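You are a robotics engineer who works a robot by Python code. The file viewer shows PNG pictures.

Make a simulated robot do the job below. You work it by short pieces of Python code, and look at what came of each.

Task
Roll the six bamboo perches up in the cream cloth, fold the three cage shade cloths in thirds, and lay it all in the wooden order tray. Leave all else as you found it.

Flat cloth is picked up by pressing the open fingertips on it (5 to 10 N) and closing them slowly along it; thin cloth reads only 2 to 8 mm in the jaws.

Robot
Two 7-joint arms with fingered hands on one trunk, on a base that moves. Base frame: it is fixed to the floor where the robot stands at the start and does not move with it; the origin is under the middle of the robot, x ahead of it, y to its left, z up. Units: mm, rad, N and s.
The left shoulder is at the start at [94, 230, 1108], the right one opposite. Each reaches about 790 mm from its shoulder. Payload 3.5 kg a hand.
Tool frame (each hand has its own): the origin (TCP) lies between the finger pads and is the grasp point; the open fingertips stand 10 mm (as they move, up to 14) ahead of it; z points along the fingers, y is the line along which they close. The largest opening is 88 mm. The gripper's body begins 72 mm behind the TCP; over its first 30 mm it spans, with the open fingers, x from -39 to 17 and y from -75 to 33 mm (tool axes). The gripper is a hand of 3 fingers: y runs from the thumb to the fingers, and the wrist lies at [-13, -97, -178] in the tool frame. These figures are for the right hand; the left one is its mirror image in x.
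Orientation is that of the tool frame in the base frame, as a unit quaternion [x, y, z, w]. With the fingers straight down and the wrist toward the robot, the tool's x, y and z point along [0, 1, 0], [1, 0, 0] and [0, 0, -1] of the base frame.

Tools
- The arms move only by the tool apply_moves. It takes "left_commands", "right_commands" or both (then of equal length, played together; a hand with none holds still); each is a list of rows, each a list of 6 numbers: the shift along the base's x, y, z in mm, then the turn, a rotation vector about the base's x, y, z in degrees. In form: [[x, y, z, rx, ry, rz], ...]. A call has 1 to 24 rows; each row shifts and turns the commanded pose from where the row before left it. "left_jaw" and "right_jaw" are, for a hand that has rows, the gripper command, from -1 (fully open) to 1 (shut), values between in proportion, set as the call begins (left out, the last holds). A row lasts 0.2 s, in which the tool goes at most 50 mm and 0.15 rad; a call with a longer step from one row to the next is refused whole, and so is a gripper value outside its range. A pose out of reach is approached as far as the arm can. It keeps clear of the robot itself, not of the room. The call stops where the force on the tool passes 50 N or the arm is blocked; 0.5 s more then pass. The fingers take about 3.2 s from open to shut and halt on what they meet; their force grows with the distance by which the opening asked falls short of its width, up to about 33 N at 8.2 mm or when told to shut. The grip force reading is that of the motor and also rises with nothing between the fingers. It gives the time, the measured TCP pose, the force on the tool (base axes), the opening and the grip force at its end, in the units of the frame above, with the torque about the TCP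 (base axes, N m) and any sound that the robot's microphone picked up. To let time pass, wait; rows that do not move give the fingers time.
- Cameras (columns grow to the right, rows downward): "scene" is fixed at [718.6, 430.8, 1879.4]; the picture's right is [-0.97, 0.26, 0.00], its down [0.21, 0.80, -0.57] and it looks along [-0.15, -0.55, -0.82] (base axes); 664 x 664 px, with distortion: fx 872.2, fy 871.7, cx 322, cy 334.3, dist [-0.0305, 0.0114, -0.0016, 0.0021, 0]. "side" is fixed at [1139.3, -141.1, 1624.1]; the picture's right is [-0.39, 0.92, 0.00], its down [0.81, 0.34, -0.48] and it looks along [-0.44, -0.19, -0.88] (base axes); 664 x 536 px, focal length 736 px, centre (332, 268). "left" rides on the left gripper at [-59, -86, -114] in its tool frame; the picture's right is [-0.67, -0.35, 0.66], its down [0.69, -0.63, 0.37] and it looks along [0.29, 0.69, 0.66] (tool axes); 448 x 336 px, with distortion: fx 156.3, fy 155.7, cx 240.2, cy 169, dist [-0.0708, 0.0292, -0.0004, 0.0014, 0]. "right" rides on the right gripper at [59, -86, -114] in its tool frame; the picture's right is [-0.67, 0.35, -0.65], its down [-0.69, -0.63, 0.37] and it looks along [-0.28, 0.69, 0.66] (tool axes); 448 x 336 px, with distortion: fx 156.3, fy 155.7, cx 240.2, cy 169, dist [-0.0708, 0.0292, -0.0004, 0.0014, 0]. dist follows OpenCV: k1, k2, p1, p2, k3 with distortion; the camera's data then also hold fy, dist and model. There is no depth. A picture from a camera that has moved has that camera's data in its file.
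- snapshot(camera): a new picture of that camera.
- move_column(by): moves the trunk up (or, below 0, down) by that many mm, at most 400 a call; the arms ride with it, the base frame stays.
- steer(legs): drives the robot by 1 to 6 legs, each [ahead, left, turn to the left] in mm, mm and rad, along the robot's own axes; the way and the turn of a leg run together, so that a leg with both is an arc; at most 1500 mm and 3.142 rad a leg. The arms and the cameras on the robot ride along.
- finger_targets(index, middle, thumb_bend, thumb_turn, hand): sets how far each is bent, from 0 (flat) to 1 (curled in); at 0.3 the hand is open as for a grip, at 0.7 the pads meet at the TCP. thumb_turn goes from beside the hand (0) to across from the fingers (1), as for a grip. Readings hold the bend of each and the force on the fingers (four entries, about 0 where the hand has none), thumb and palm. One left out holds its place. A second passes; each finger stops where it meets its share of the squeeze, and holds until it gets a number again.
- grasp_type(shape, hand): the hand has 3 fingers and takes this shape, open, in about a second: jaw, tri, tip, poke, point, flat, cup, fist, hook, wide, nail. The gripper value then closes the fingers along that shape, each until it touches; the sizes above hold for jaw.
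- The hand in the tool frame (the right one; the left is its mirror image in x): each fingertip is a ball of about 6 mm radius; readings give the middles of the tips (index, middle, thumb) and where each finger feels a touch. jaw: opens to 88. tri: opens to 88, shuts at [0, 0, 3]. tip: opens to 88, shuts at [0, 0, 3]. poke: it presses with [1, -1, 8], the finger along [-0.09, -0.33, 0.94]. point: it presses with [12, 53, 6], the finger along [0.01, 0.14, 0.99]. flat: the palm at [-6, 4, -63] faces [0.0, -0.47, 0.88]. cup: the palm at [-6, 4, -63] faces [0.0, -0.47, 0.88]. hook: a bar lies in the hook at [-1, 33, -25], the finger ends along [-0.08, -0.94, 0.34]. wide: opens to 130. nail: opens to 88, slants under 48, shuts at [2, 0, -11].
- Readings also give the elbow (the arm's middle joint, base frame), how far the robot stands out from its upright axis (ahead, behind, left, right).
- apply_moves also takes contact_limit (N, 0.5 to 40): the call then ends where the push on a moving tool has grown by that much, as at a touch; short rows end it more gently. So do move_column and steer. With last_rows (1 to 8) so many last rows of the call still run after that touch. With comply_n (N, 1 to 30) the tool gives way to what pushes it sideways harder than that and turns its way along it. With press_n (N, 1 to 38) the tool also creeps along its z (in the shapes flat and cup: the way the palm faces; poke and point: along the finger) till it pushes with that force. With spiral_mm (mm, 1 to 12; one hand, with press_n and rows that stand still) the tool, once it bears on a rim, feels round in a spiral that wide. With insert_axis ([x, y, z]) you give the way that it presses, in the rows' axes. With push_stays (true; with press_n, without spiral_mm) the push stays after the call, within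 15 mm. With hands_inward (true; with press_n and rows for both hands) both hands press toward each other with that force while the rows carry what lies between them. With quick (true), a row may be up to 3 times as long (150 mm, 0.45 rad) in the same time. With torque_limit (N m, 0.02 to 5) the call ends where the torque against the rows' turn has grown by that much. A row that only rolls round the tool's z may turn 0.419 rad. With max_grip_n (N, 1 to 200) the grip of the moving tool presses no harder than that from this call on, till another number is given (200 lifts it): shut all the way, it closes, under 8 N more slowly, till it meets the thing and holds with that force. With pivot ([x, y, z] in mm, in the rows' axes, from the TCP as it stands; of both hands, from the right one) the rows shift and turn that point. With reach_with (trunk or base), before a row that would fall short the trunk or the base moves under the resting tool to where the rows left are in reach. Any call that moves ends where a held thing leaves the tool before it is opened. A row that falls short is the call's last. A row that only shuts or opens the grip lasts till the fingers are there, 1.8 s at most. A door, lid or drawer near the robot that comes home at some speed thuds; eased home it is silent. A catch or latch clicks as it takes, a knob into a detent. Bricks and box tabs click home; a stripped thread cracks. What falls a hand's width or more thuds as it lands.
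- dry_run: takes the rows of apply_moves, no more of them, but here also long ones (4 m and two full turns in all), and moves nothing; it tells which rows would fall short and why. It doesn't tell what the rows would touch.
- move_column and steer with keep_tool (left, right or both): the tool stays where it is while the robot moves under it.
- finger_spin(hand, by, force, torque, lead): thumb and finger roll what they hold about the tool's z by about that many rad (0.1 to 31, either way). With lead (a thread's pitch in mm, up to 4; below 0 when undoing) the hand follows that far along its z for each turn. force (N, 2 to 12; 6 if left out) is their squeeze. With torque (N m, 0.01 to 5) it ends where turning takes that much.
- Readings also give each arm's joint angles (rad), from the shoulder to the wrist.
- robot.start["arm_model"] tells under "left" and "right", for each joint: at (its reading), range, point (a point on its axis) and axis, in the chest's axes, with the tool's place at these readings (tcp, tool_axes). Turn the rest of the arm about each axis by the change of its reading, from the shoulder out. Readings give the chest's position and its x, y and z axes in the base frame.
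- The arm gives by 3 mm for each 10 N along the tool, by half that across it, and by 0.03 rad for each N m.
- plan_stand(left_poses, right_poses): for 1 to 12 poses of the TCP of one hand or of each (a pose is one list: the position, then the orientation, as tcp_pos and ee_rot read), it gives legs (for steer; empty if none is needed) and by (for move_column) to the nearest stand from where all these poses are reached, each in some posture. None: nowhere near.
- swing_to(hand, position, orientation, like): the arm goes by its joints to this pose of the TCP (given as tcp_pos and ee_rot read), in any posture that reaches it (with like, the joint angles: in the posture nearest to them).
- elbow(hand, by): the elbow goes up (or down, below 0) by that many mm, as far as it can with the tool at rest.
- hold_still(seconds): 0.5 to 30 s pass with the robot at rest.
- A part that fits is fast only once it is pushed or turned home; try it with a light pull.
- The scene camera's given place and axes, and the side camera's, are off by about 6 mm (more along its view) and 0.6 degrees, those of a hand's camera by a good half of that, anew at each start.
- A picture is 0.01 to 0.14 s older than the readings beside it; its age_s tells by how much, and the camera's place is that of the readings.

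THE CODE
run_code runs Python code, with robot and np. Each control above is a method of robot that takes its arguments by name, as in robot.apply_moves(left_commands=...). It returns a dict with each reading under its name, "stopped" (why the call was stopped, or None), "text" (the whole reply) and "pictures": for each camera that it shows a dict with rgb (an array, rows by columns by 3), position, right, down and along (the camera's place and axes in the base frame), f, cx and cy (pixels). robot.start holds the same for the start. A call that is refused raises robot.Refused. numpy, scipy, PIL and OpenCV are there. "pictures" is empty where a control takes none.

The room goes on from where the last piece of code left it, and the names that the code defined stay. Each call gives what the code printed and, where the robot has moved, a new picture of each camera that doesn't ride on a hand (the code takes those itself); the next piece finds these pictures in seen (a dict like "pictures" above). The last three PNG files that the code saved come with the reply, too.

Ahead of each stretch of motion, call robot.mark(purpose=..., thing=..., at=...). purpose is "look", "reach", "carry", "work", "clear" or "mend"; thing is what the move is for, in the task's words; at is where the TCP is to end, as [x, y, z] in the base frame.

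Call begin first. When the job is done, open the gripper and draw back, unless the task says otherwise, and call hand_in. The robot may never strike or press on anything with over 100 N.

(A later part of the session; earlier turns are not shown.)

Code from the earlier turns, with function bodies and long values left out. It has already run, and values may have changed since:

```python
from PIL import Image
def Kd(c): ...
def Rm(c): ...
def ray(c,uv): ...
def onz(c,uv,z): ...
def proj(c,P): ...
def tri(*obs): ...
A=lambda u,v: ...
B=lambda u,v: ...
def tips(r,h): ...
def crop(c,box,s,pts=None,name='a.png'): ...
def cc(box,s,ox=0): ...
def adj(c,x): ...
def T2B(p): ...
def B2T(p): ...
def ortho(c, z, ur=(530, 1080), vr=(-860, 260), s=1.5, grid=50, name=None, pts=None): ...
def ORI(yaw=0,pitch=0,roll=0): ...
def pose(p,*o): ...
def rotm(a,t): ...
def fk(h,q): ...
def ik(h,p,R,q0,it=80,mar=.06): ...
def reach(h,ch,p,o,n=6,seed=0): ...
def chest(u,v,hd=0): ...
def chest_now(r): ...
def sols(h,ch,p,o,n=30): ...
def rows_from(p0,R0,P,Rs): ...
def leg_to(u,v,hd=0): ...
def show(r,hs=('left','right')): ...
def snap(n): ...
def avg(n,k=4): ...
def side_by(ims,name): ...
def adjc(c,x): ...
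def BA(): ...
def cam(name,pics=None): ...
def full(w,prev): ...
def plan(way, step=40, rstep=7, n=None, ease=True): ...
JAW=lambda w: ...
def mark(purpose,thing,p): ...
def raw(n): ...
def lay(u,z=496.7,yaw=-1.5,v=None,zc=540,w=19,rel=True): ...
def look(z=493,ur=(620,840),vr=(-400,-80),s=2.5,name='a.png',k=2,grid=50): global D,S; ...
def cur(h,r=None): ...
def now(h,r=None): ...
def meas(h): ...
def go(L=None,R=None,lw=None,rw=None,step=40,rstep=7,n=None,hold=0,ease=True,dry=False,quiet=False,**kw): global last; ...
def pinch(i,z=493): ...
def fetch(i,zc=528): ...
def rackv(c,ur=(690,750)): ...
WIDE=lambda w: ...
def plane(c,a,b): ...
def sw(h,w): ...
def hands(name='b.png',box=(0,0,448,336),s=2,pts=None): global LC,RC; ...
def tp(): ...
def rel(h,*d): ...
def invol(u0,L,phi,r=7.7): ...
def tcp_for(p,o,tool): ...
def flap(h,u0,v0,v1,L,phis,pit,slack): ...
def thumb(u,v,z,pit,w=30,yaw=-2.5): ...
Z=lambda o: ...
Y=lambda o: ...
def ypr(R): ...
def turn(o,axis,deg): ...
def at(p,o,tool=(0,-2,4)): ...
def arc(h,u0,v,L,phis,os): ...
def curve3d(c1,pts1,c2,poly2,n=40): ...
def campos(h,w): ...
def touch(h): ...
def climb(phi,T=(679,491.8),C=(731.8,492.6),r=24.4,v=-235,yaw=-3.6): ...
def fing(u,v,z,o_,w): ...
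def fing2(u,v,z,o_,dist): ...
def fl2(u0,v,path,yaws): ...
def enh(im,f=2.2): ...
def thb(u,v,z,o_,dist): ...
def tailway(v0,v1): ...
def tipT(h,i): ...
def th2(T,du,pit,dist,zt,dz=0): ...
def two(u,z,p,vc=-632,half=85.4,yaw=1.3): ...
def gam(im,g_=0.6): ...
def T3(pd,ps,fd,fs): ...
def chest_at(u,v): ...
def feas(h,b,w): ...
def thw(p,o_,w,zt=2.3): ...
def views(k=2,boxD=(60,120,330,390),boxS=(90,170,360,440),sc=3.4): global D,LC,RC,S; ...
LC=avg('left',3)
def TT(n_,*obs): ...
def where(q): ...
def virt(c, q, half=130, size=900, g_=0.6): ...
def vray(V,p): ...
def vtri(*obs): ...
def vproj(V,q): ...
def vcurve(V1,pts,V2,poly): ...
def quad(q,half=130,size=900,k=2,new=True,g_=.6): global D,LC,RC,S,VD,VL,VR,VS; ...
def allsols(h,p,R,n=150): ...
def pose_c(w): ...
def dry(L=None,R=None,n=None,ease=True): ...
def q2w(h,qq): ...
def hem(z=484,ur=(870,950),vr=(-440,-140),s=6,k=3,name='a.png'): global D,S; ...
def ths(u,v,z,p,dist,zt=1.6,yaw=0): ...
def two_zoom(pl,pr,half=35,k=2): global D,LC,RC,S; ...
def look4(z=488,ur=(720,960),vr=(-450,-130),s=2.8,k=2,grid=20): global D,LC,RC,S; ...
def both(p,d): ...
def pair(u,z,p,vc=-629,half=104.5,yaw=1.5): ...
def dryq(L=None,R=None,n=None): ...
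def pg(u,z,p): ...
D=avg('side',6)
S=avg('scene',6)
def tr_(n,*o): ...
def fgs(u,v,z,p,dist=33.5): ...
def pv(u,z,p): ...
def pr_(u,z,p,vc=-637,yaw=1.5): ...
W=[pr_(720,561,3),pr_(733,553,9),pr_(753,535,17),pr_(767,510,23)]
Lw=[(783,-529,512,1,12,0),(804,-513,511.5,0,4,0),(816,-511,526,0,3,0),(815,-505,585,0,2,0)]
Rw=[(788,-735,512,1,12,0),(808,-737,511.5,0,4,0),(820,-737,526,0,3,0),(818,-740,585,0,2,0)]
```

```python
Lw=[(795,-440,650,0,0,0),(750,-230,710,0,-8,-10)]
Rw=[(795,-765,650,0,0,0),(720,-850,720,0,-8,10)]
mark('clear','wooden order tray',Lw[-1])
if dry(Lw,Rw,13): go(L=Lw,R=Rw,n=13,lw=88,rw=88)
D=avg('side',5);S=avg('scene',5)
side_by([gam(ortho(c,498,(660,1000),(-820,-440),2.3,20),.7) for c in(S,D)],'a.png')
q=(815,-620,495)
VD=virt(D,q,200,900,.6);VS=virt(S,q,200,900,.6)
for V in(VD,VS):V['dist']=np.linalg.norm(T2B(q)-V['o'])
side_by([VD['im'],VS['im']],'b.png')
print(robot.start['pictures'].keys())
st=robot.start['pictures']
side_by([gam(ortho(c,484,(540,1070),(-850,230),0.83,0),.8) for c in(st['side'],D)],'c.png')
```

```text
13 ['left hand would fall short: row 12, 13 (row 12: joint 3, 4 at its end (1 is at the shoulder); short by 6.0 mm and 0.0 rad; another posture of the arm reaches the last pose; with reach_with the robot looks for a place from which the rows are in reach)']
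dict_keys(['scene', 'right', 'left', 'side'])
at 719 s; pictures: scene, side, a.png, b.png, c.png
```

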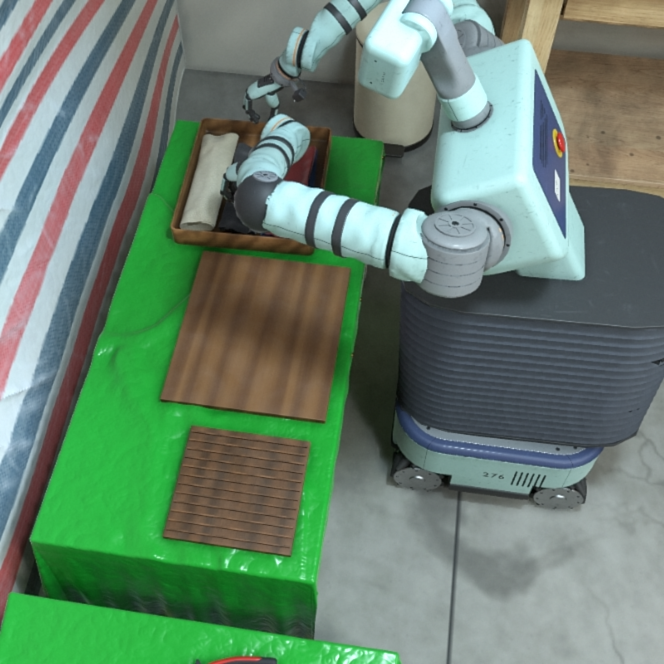

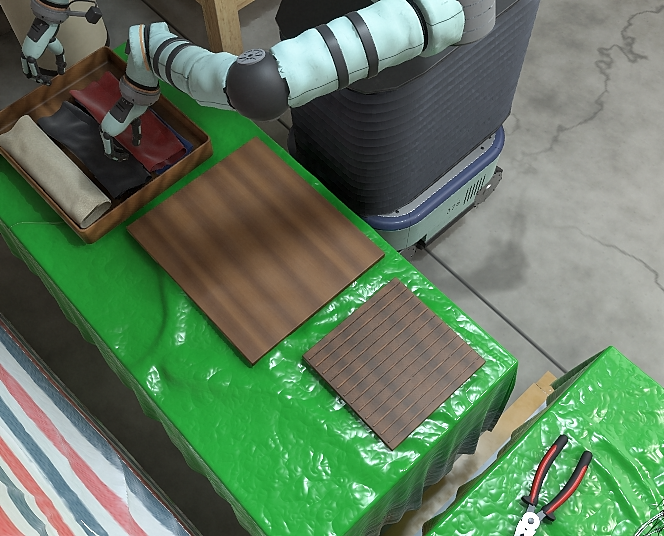

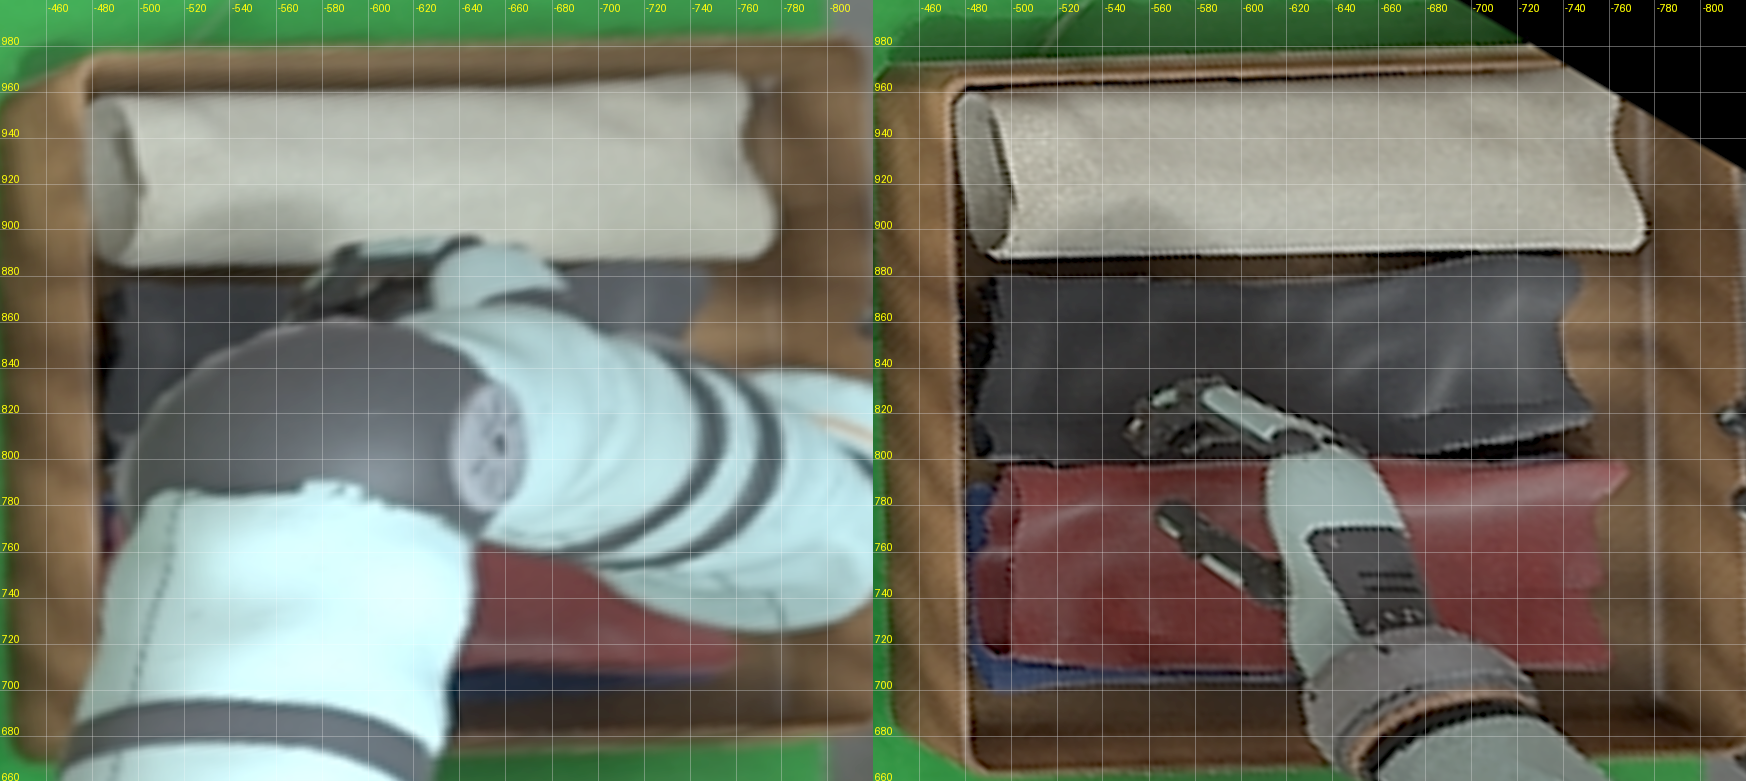

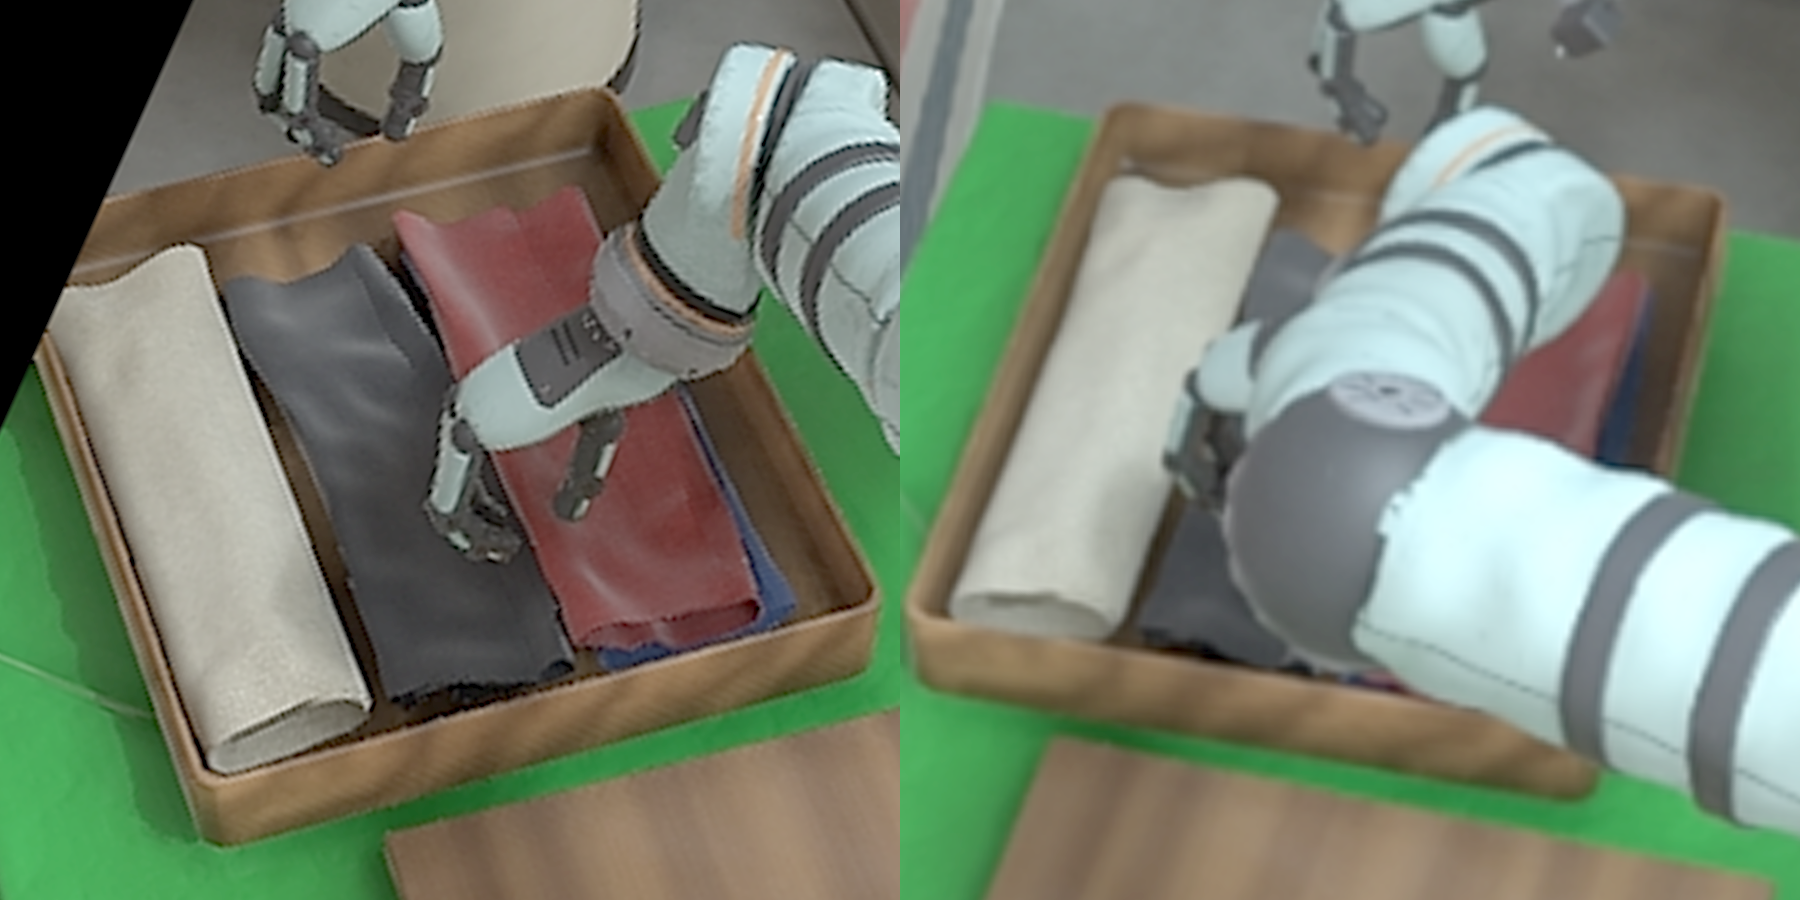

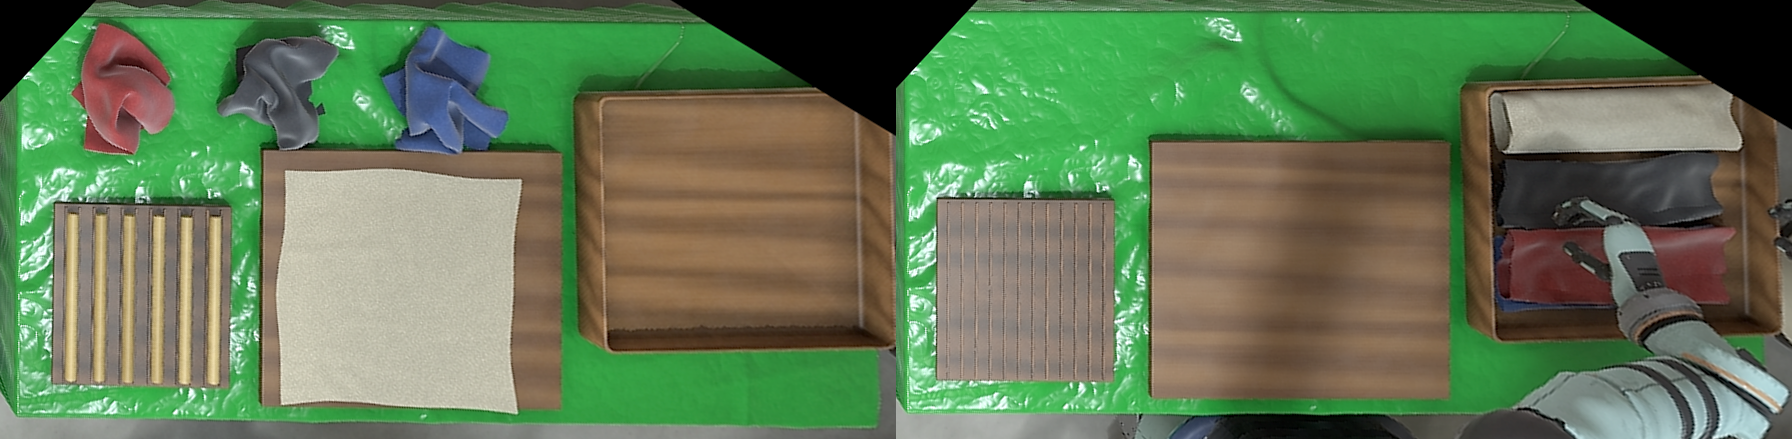

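```python
Lw=[(812,-440,645,0,0,0),(810,-220,690,0,-5,-10)]
Rw=[(805,-765,645,0,0,0),(760,-860,715,0,-5,10)]
mark('clear','wooden order tray',Lw[-1])
if dry(Lw,Rw,13): go(L=Lw,R=Rw,n=13,lw=88,rw=88)
last=robot.hold_still(seconds=1.0);show(last)
D=avg('side',5);S=avg('scene',5)
side_by([gam(ortho(c,498,(660,1000),(-820,-440),2.3,20),.7) for c in(S,D)],'a.png')
q=(815,-620,495)
VD=virt(D,q,200,900,.6);VS=virt(S,q,200,900,.6)
for V in(VD,VS):V['dist']=np.linalg.norm(T2B(q)-V['o'])
side_by([VD['im'],VS['im']],'b.png')
side_by([Image.fromarray(st['scene']['rgb']),Image.fromarray(S['rgb'])],'c.png')
```

```text
13 ['every row is in reach']
L T [ 809.01 -218.92  690.1 ] ypr [  0.17  -4.99 -10.  ] F [ 0.68 -0.8  -1.6 ] w 82.3 g 0.1 ff [0.0, 0.0, 0.0, 0.0, 0.0, 0.0]
R T [ 762.71 -858.56  714.6 ] ypr [ 0.1  -5.32  9.98] F [-0.46 -1.95 -1.3 ] w 85.7 g 0.0 ff [0.0, 0.1, 0.0, 0.0, 0.0, 0.0]
t 722.6
L T [ 809.09 -219.11  690.2 ] ypr [ 0.16 -4.89 -9.94] F [ 0.89 -0.05 -1.8 ] w 82.3 g 0.0 ff [0.0, 0.0, 0.0, 0.0, 0.0, 0.1]
R T [ 762.76 -858.42  714.6 ] ypr [ 0.1  -5.32  9.98] F [-2.15 -2.58  0.4 ] w 85.7 g 0.1 ff [0.1, 0.0, 0.1, 0.0, 0.1, 0.0]
t 723.6
at 724 s; pictures: scene, side, a.png, b.png, c.png
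```

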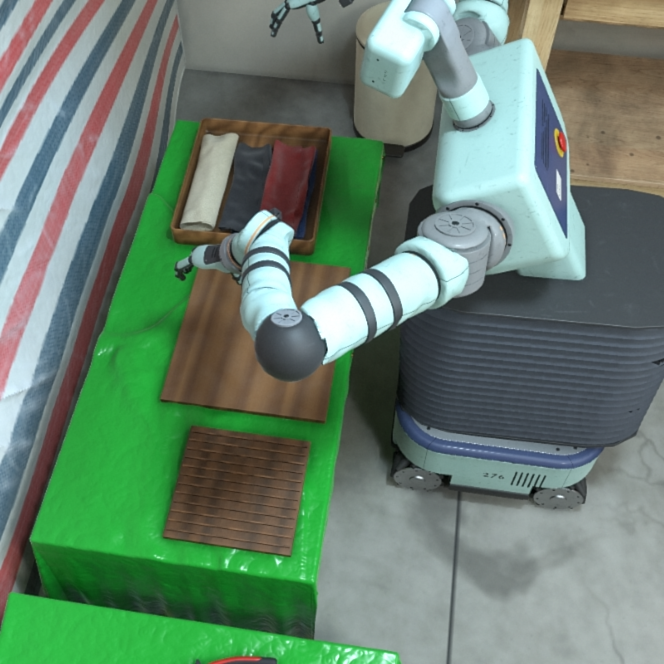

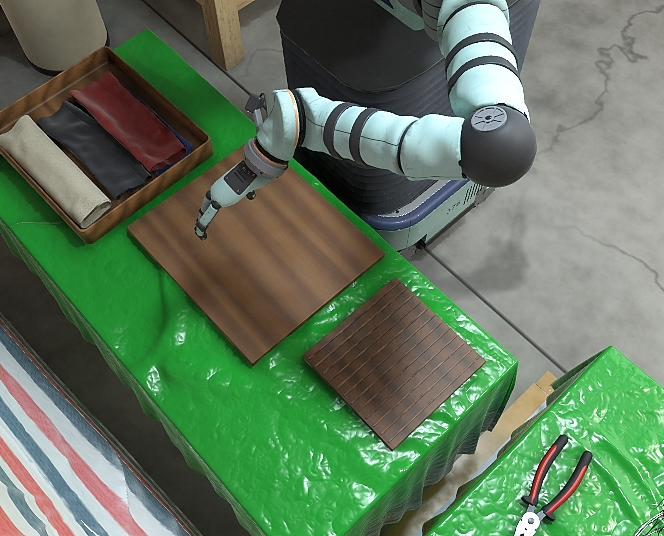

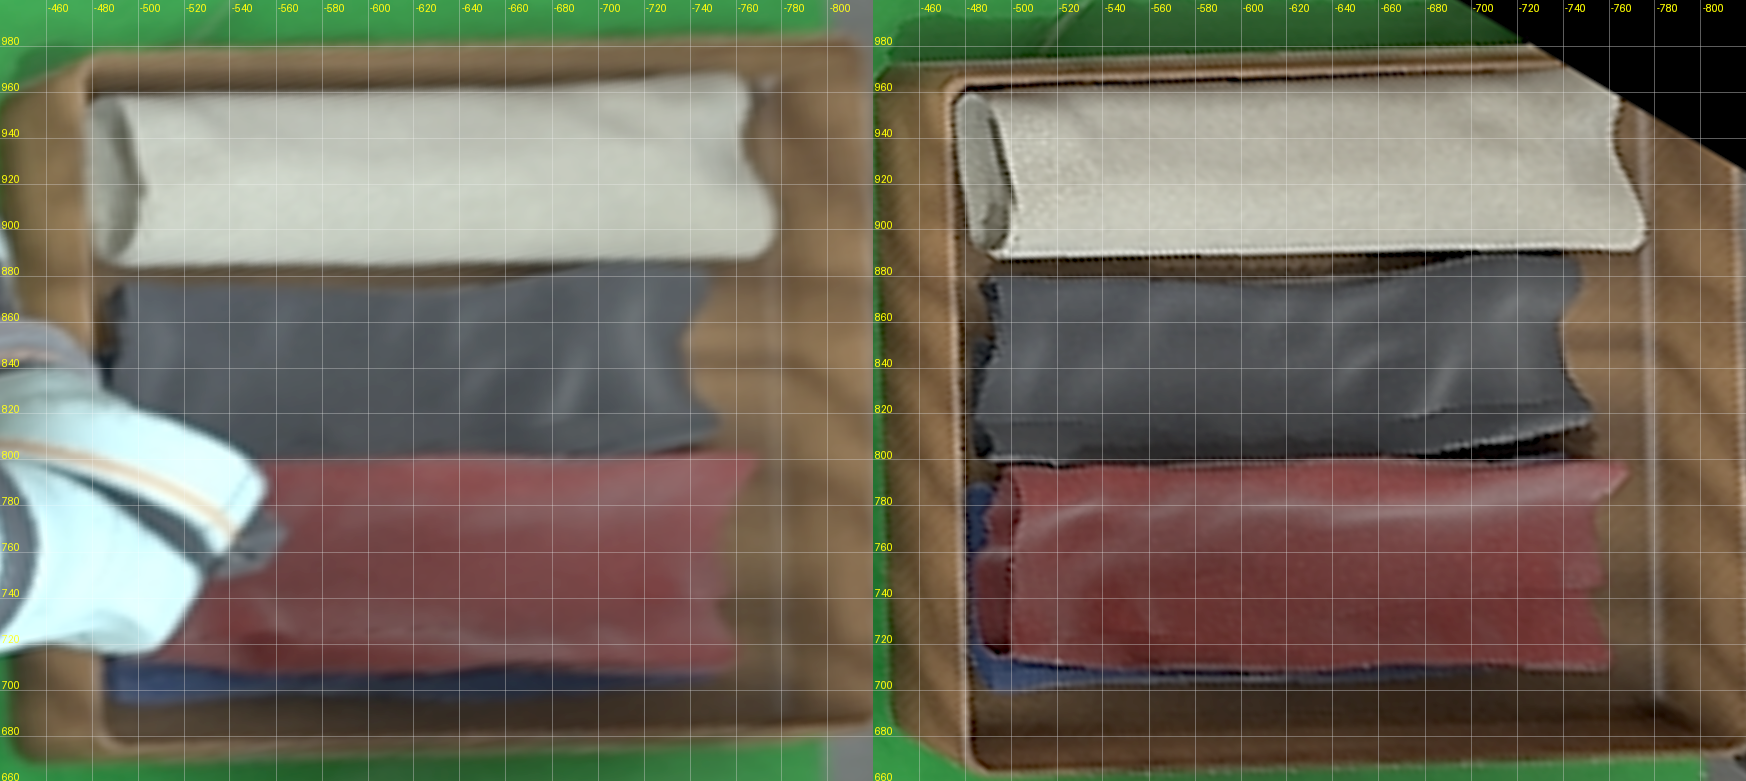

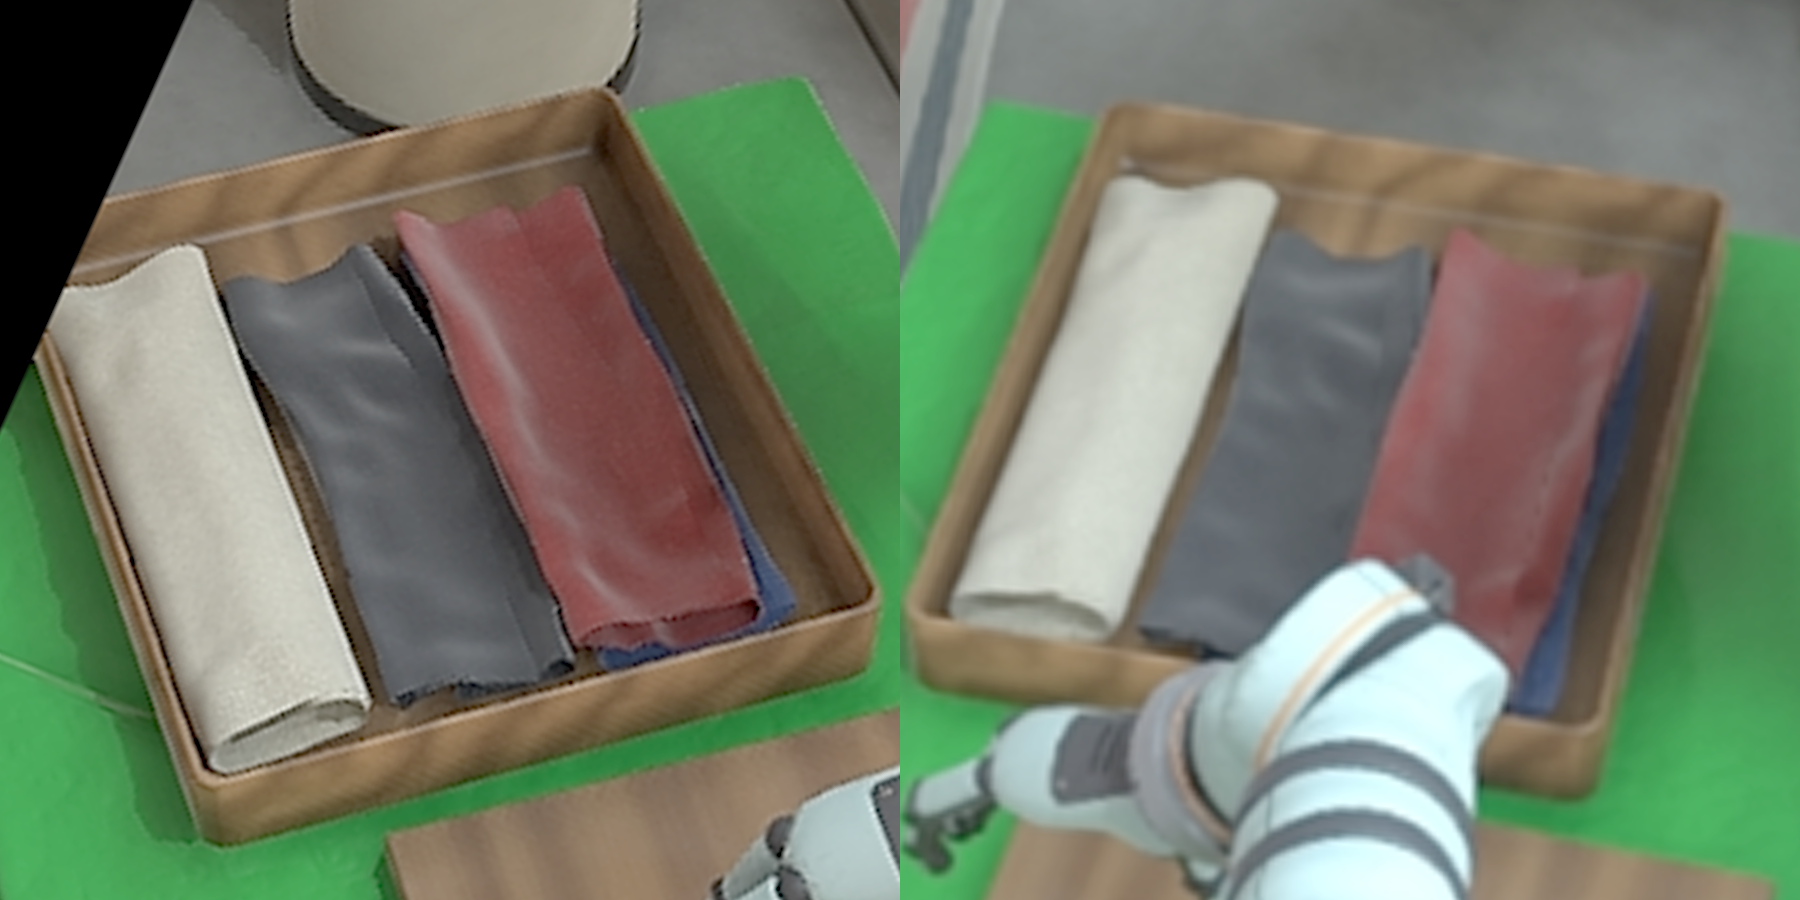

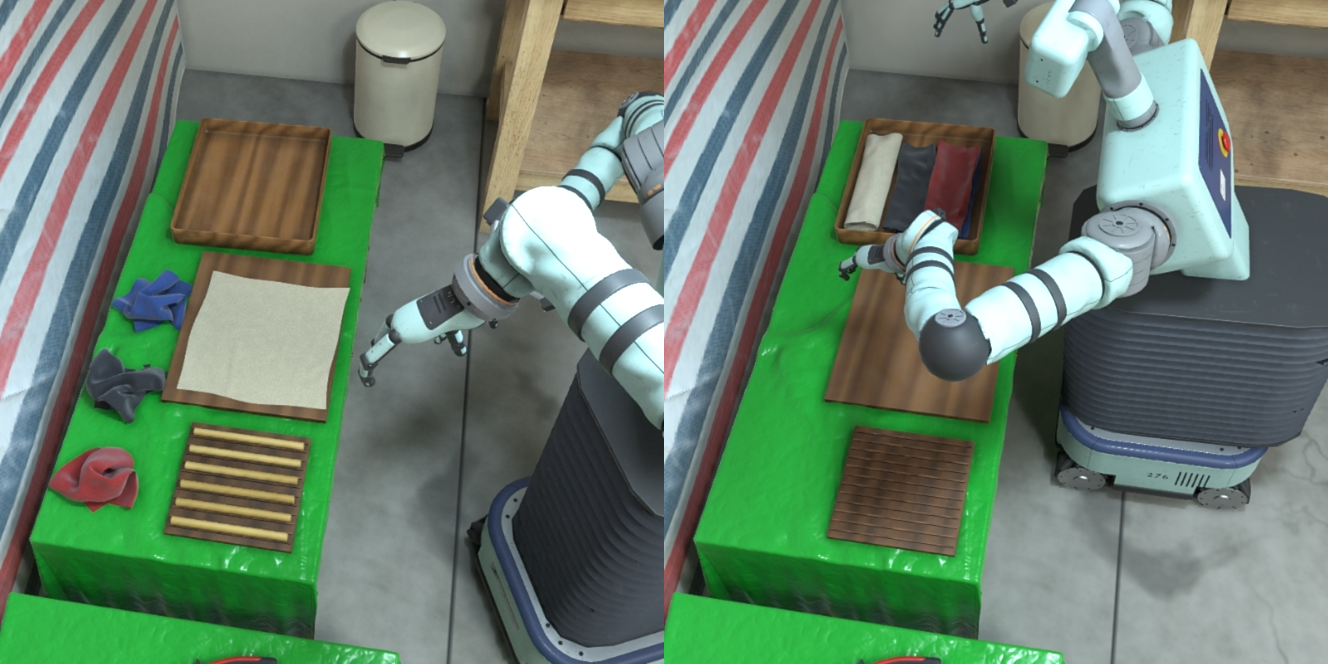

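Request:
hand_in()

```text
Handed in.
```

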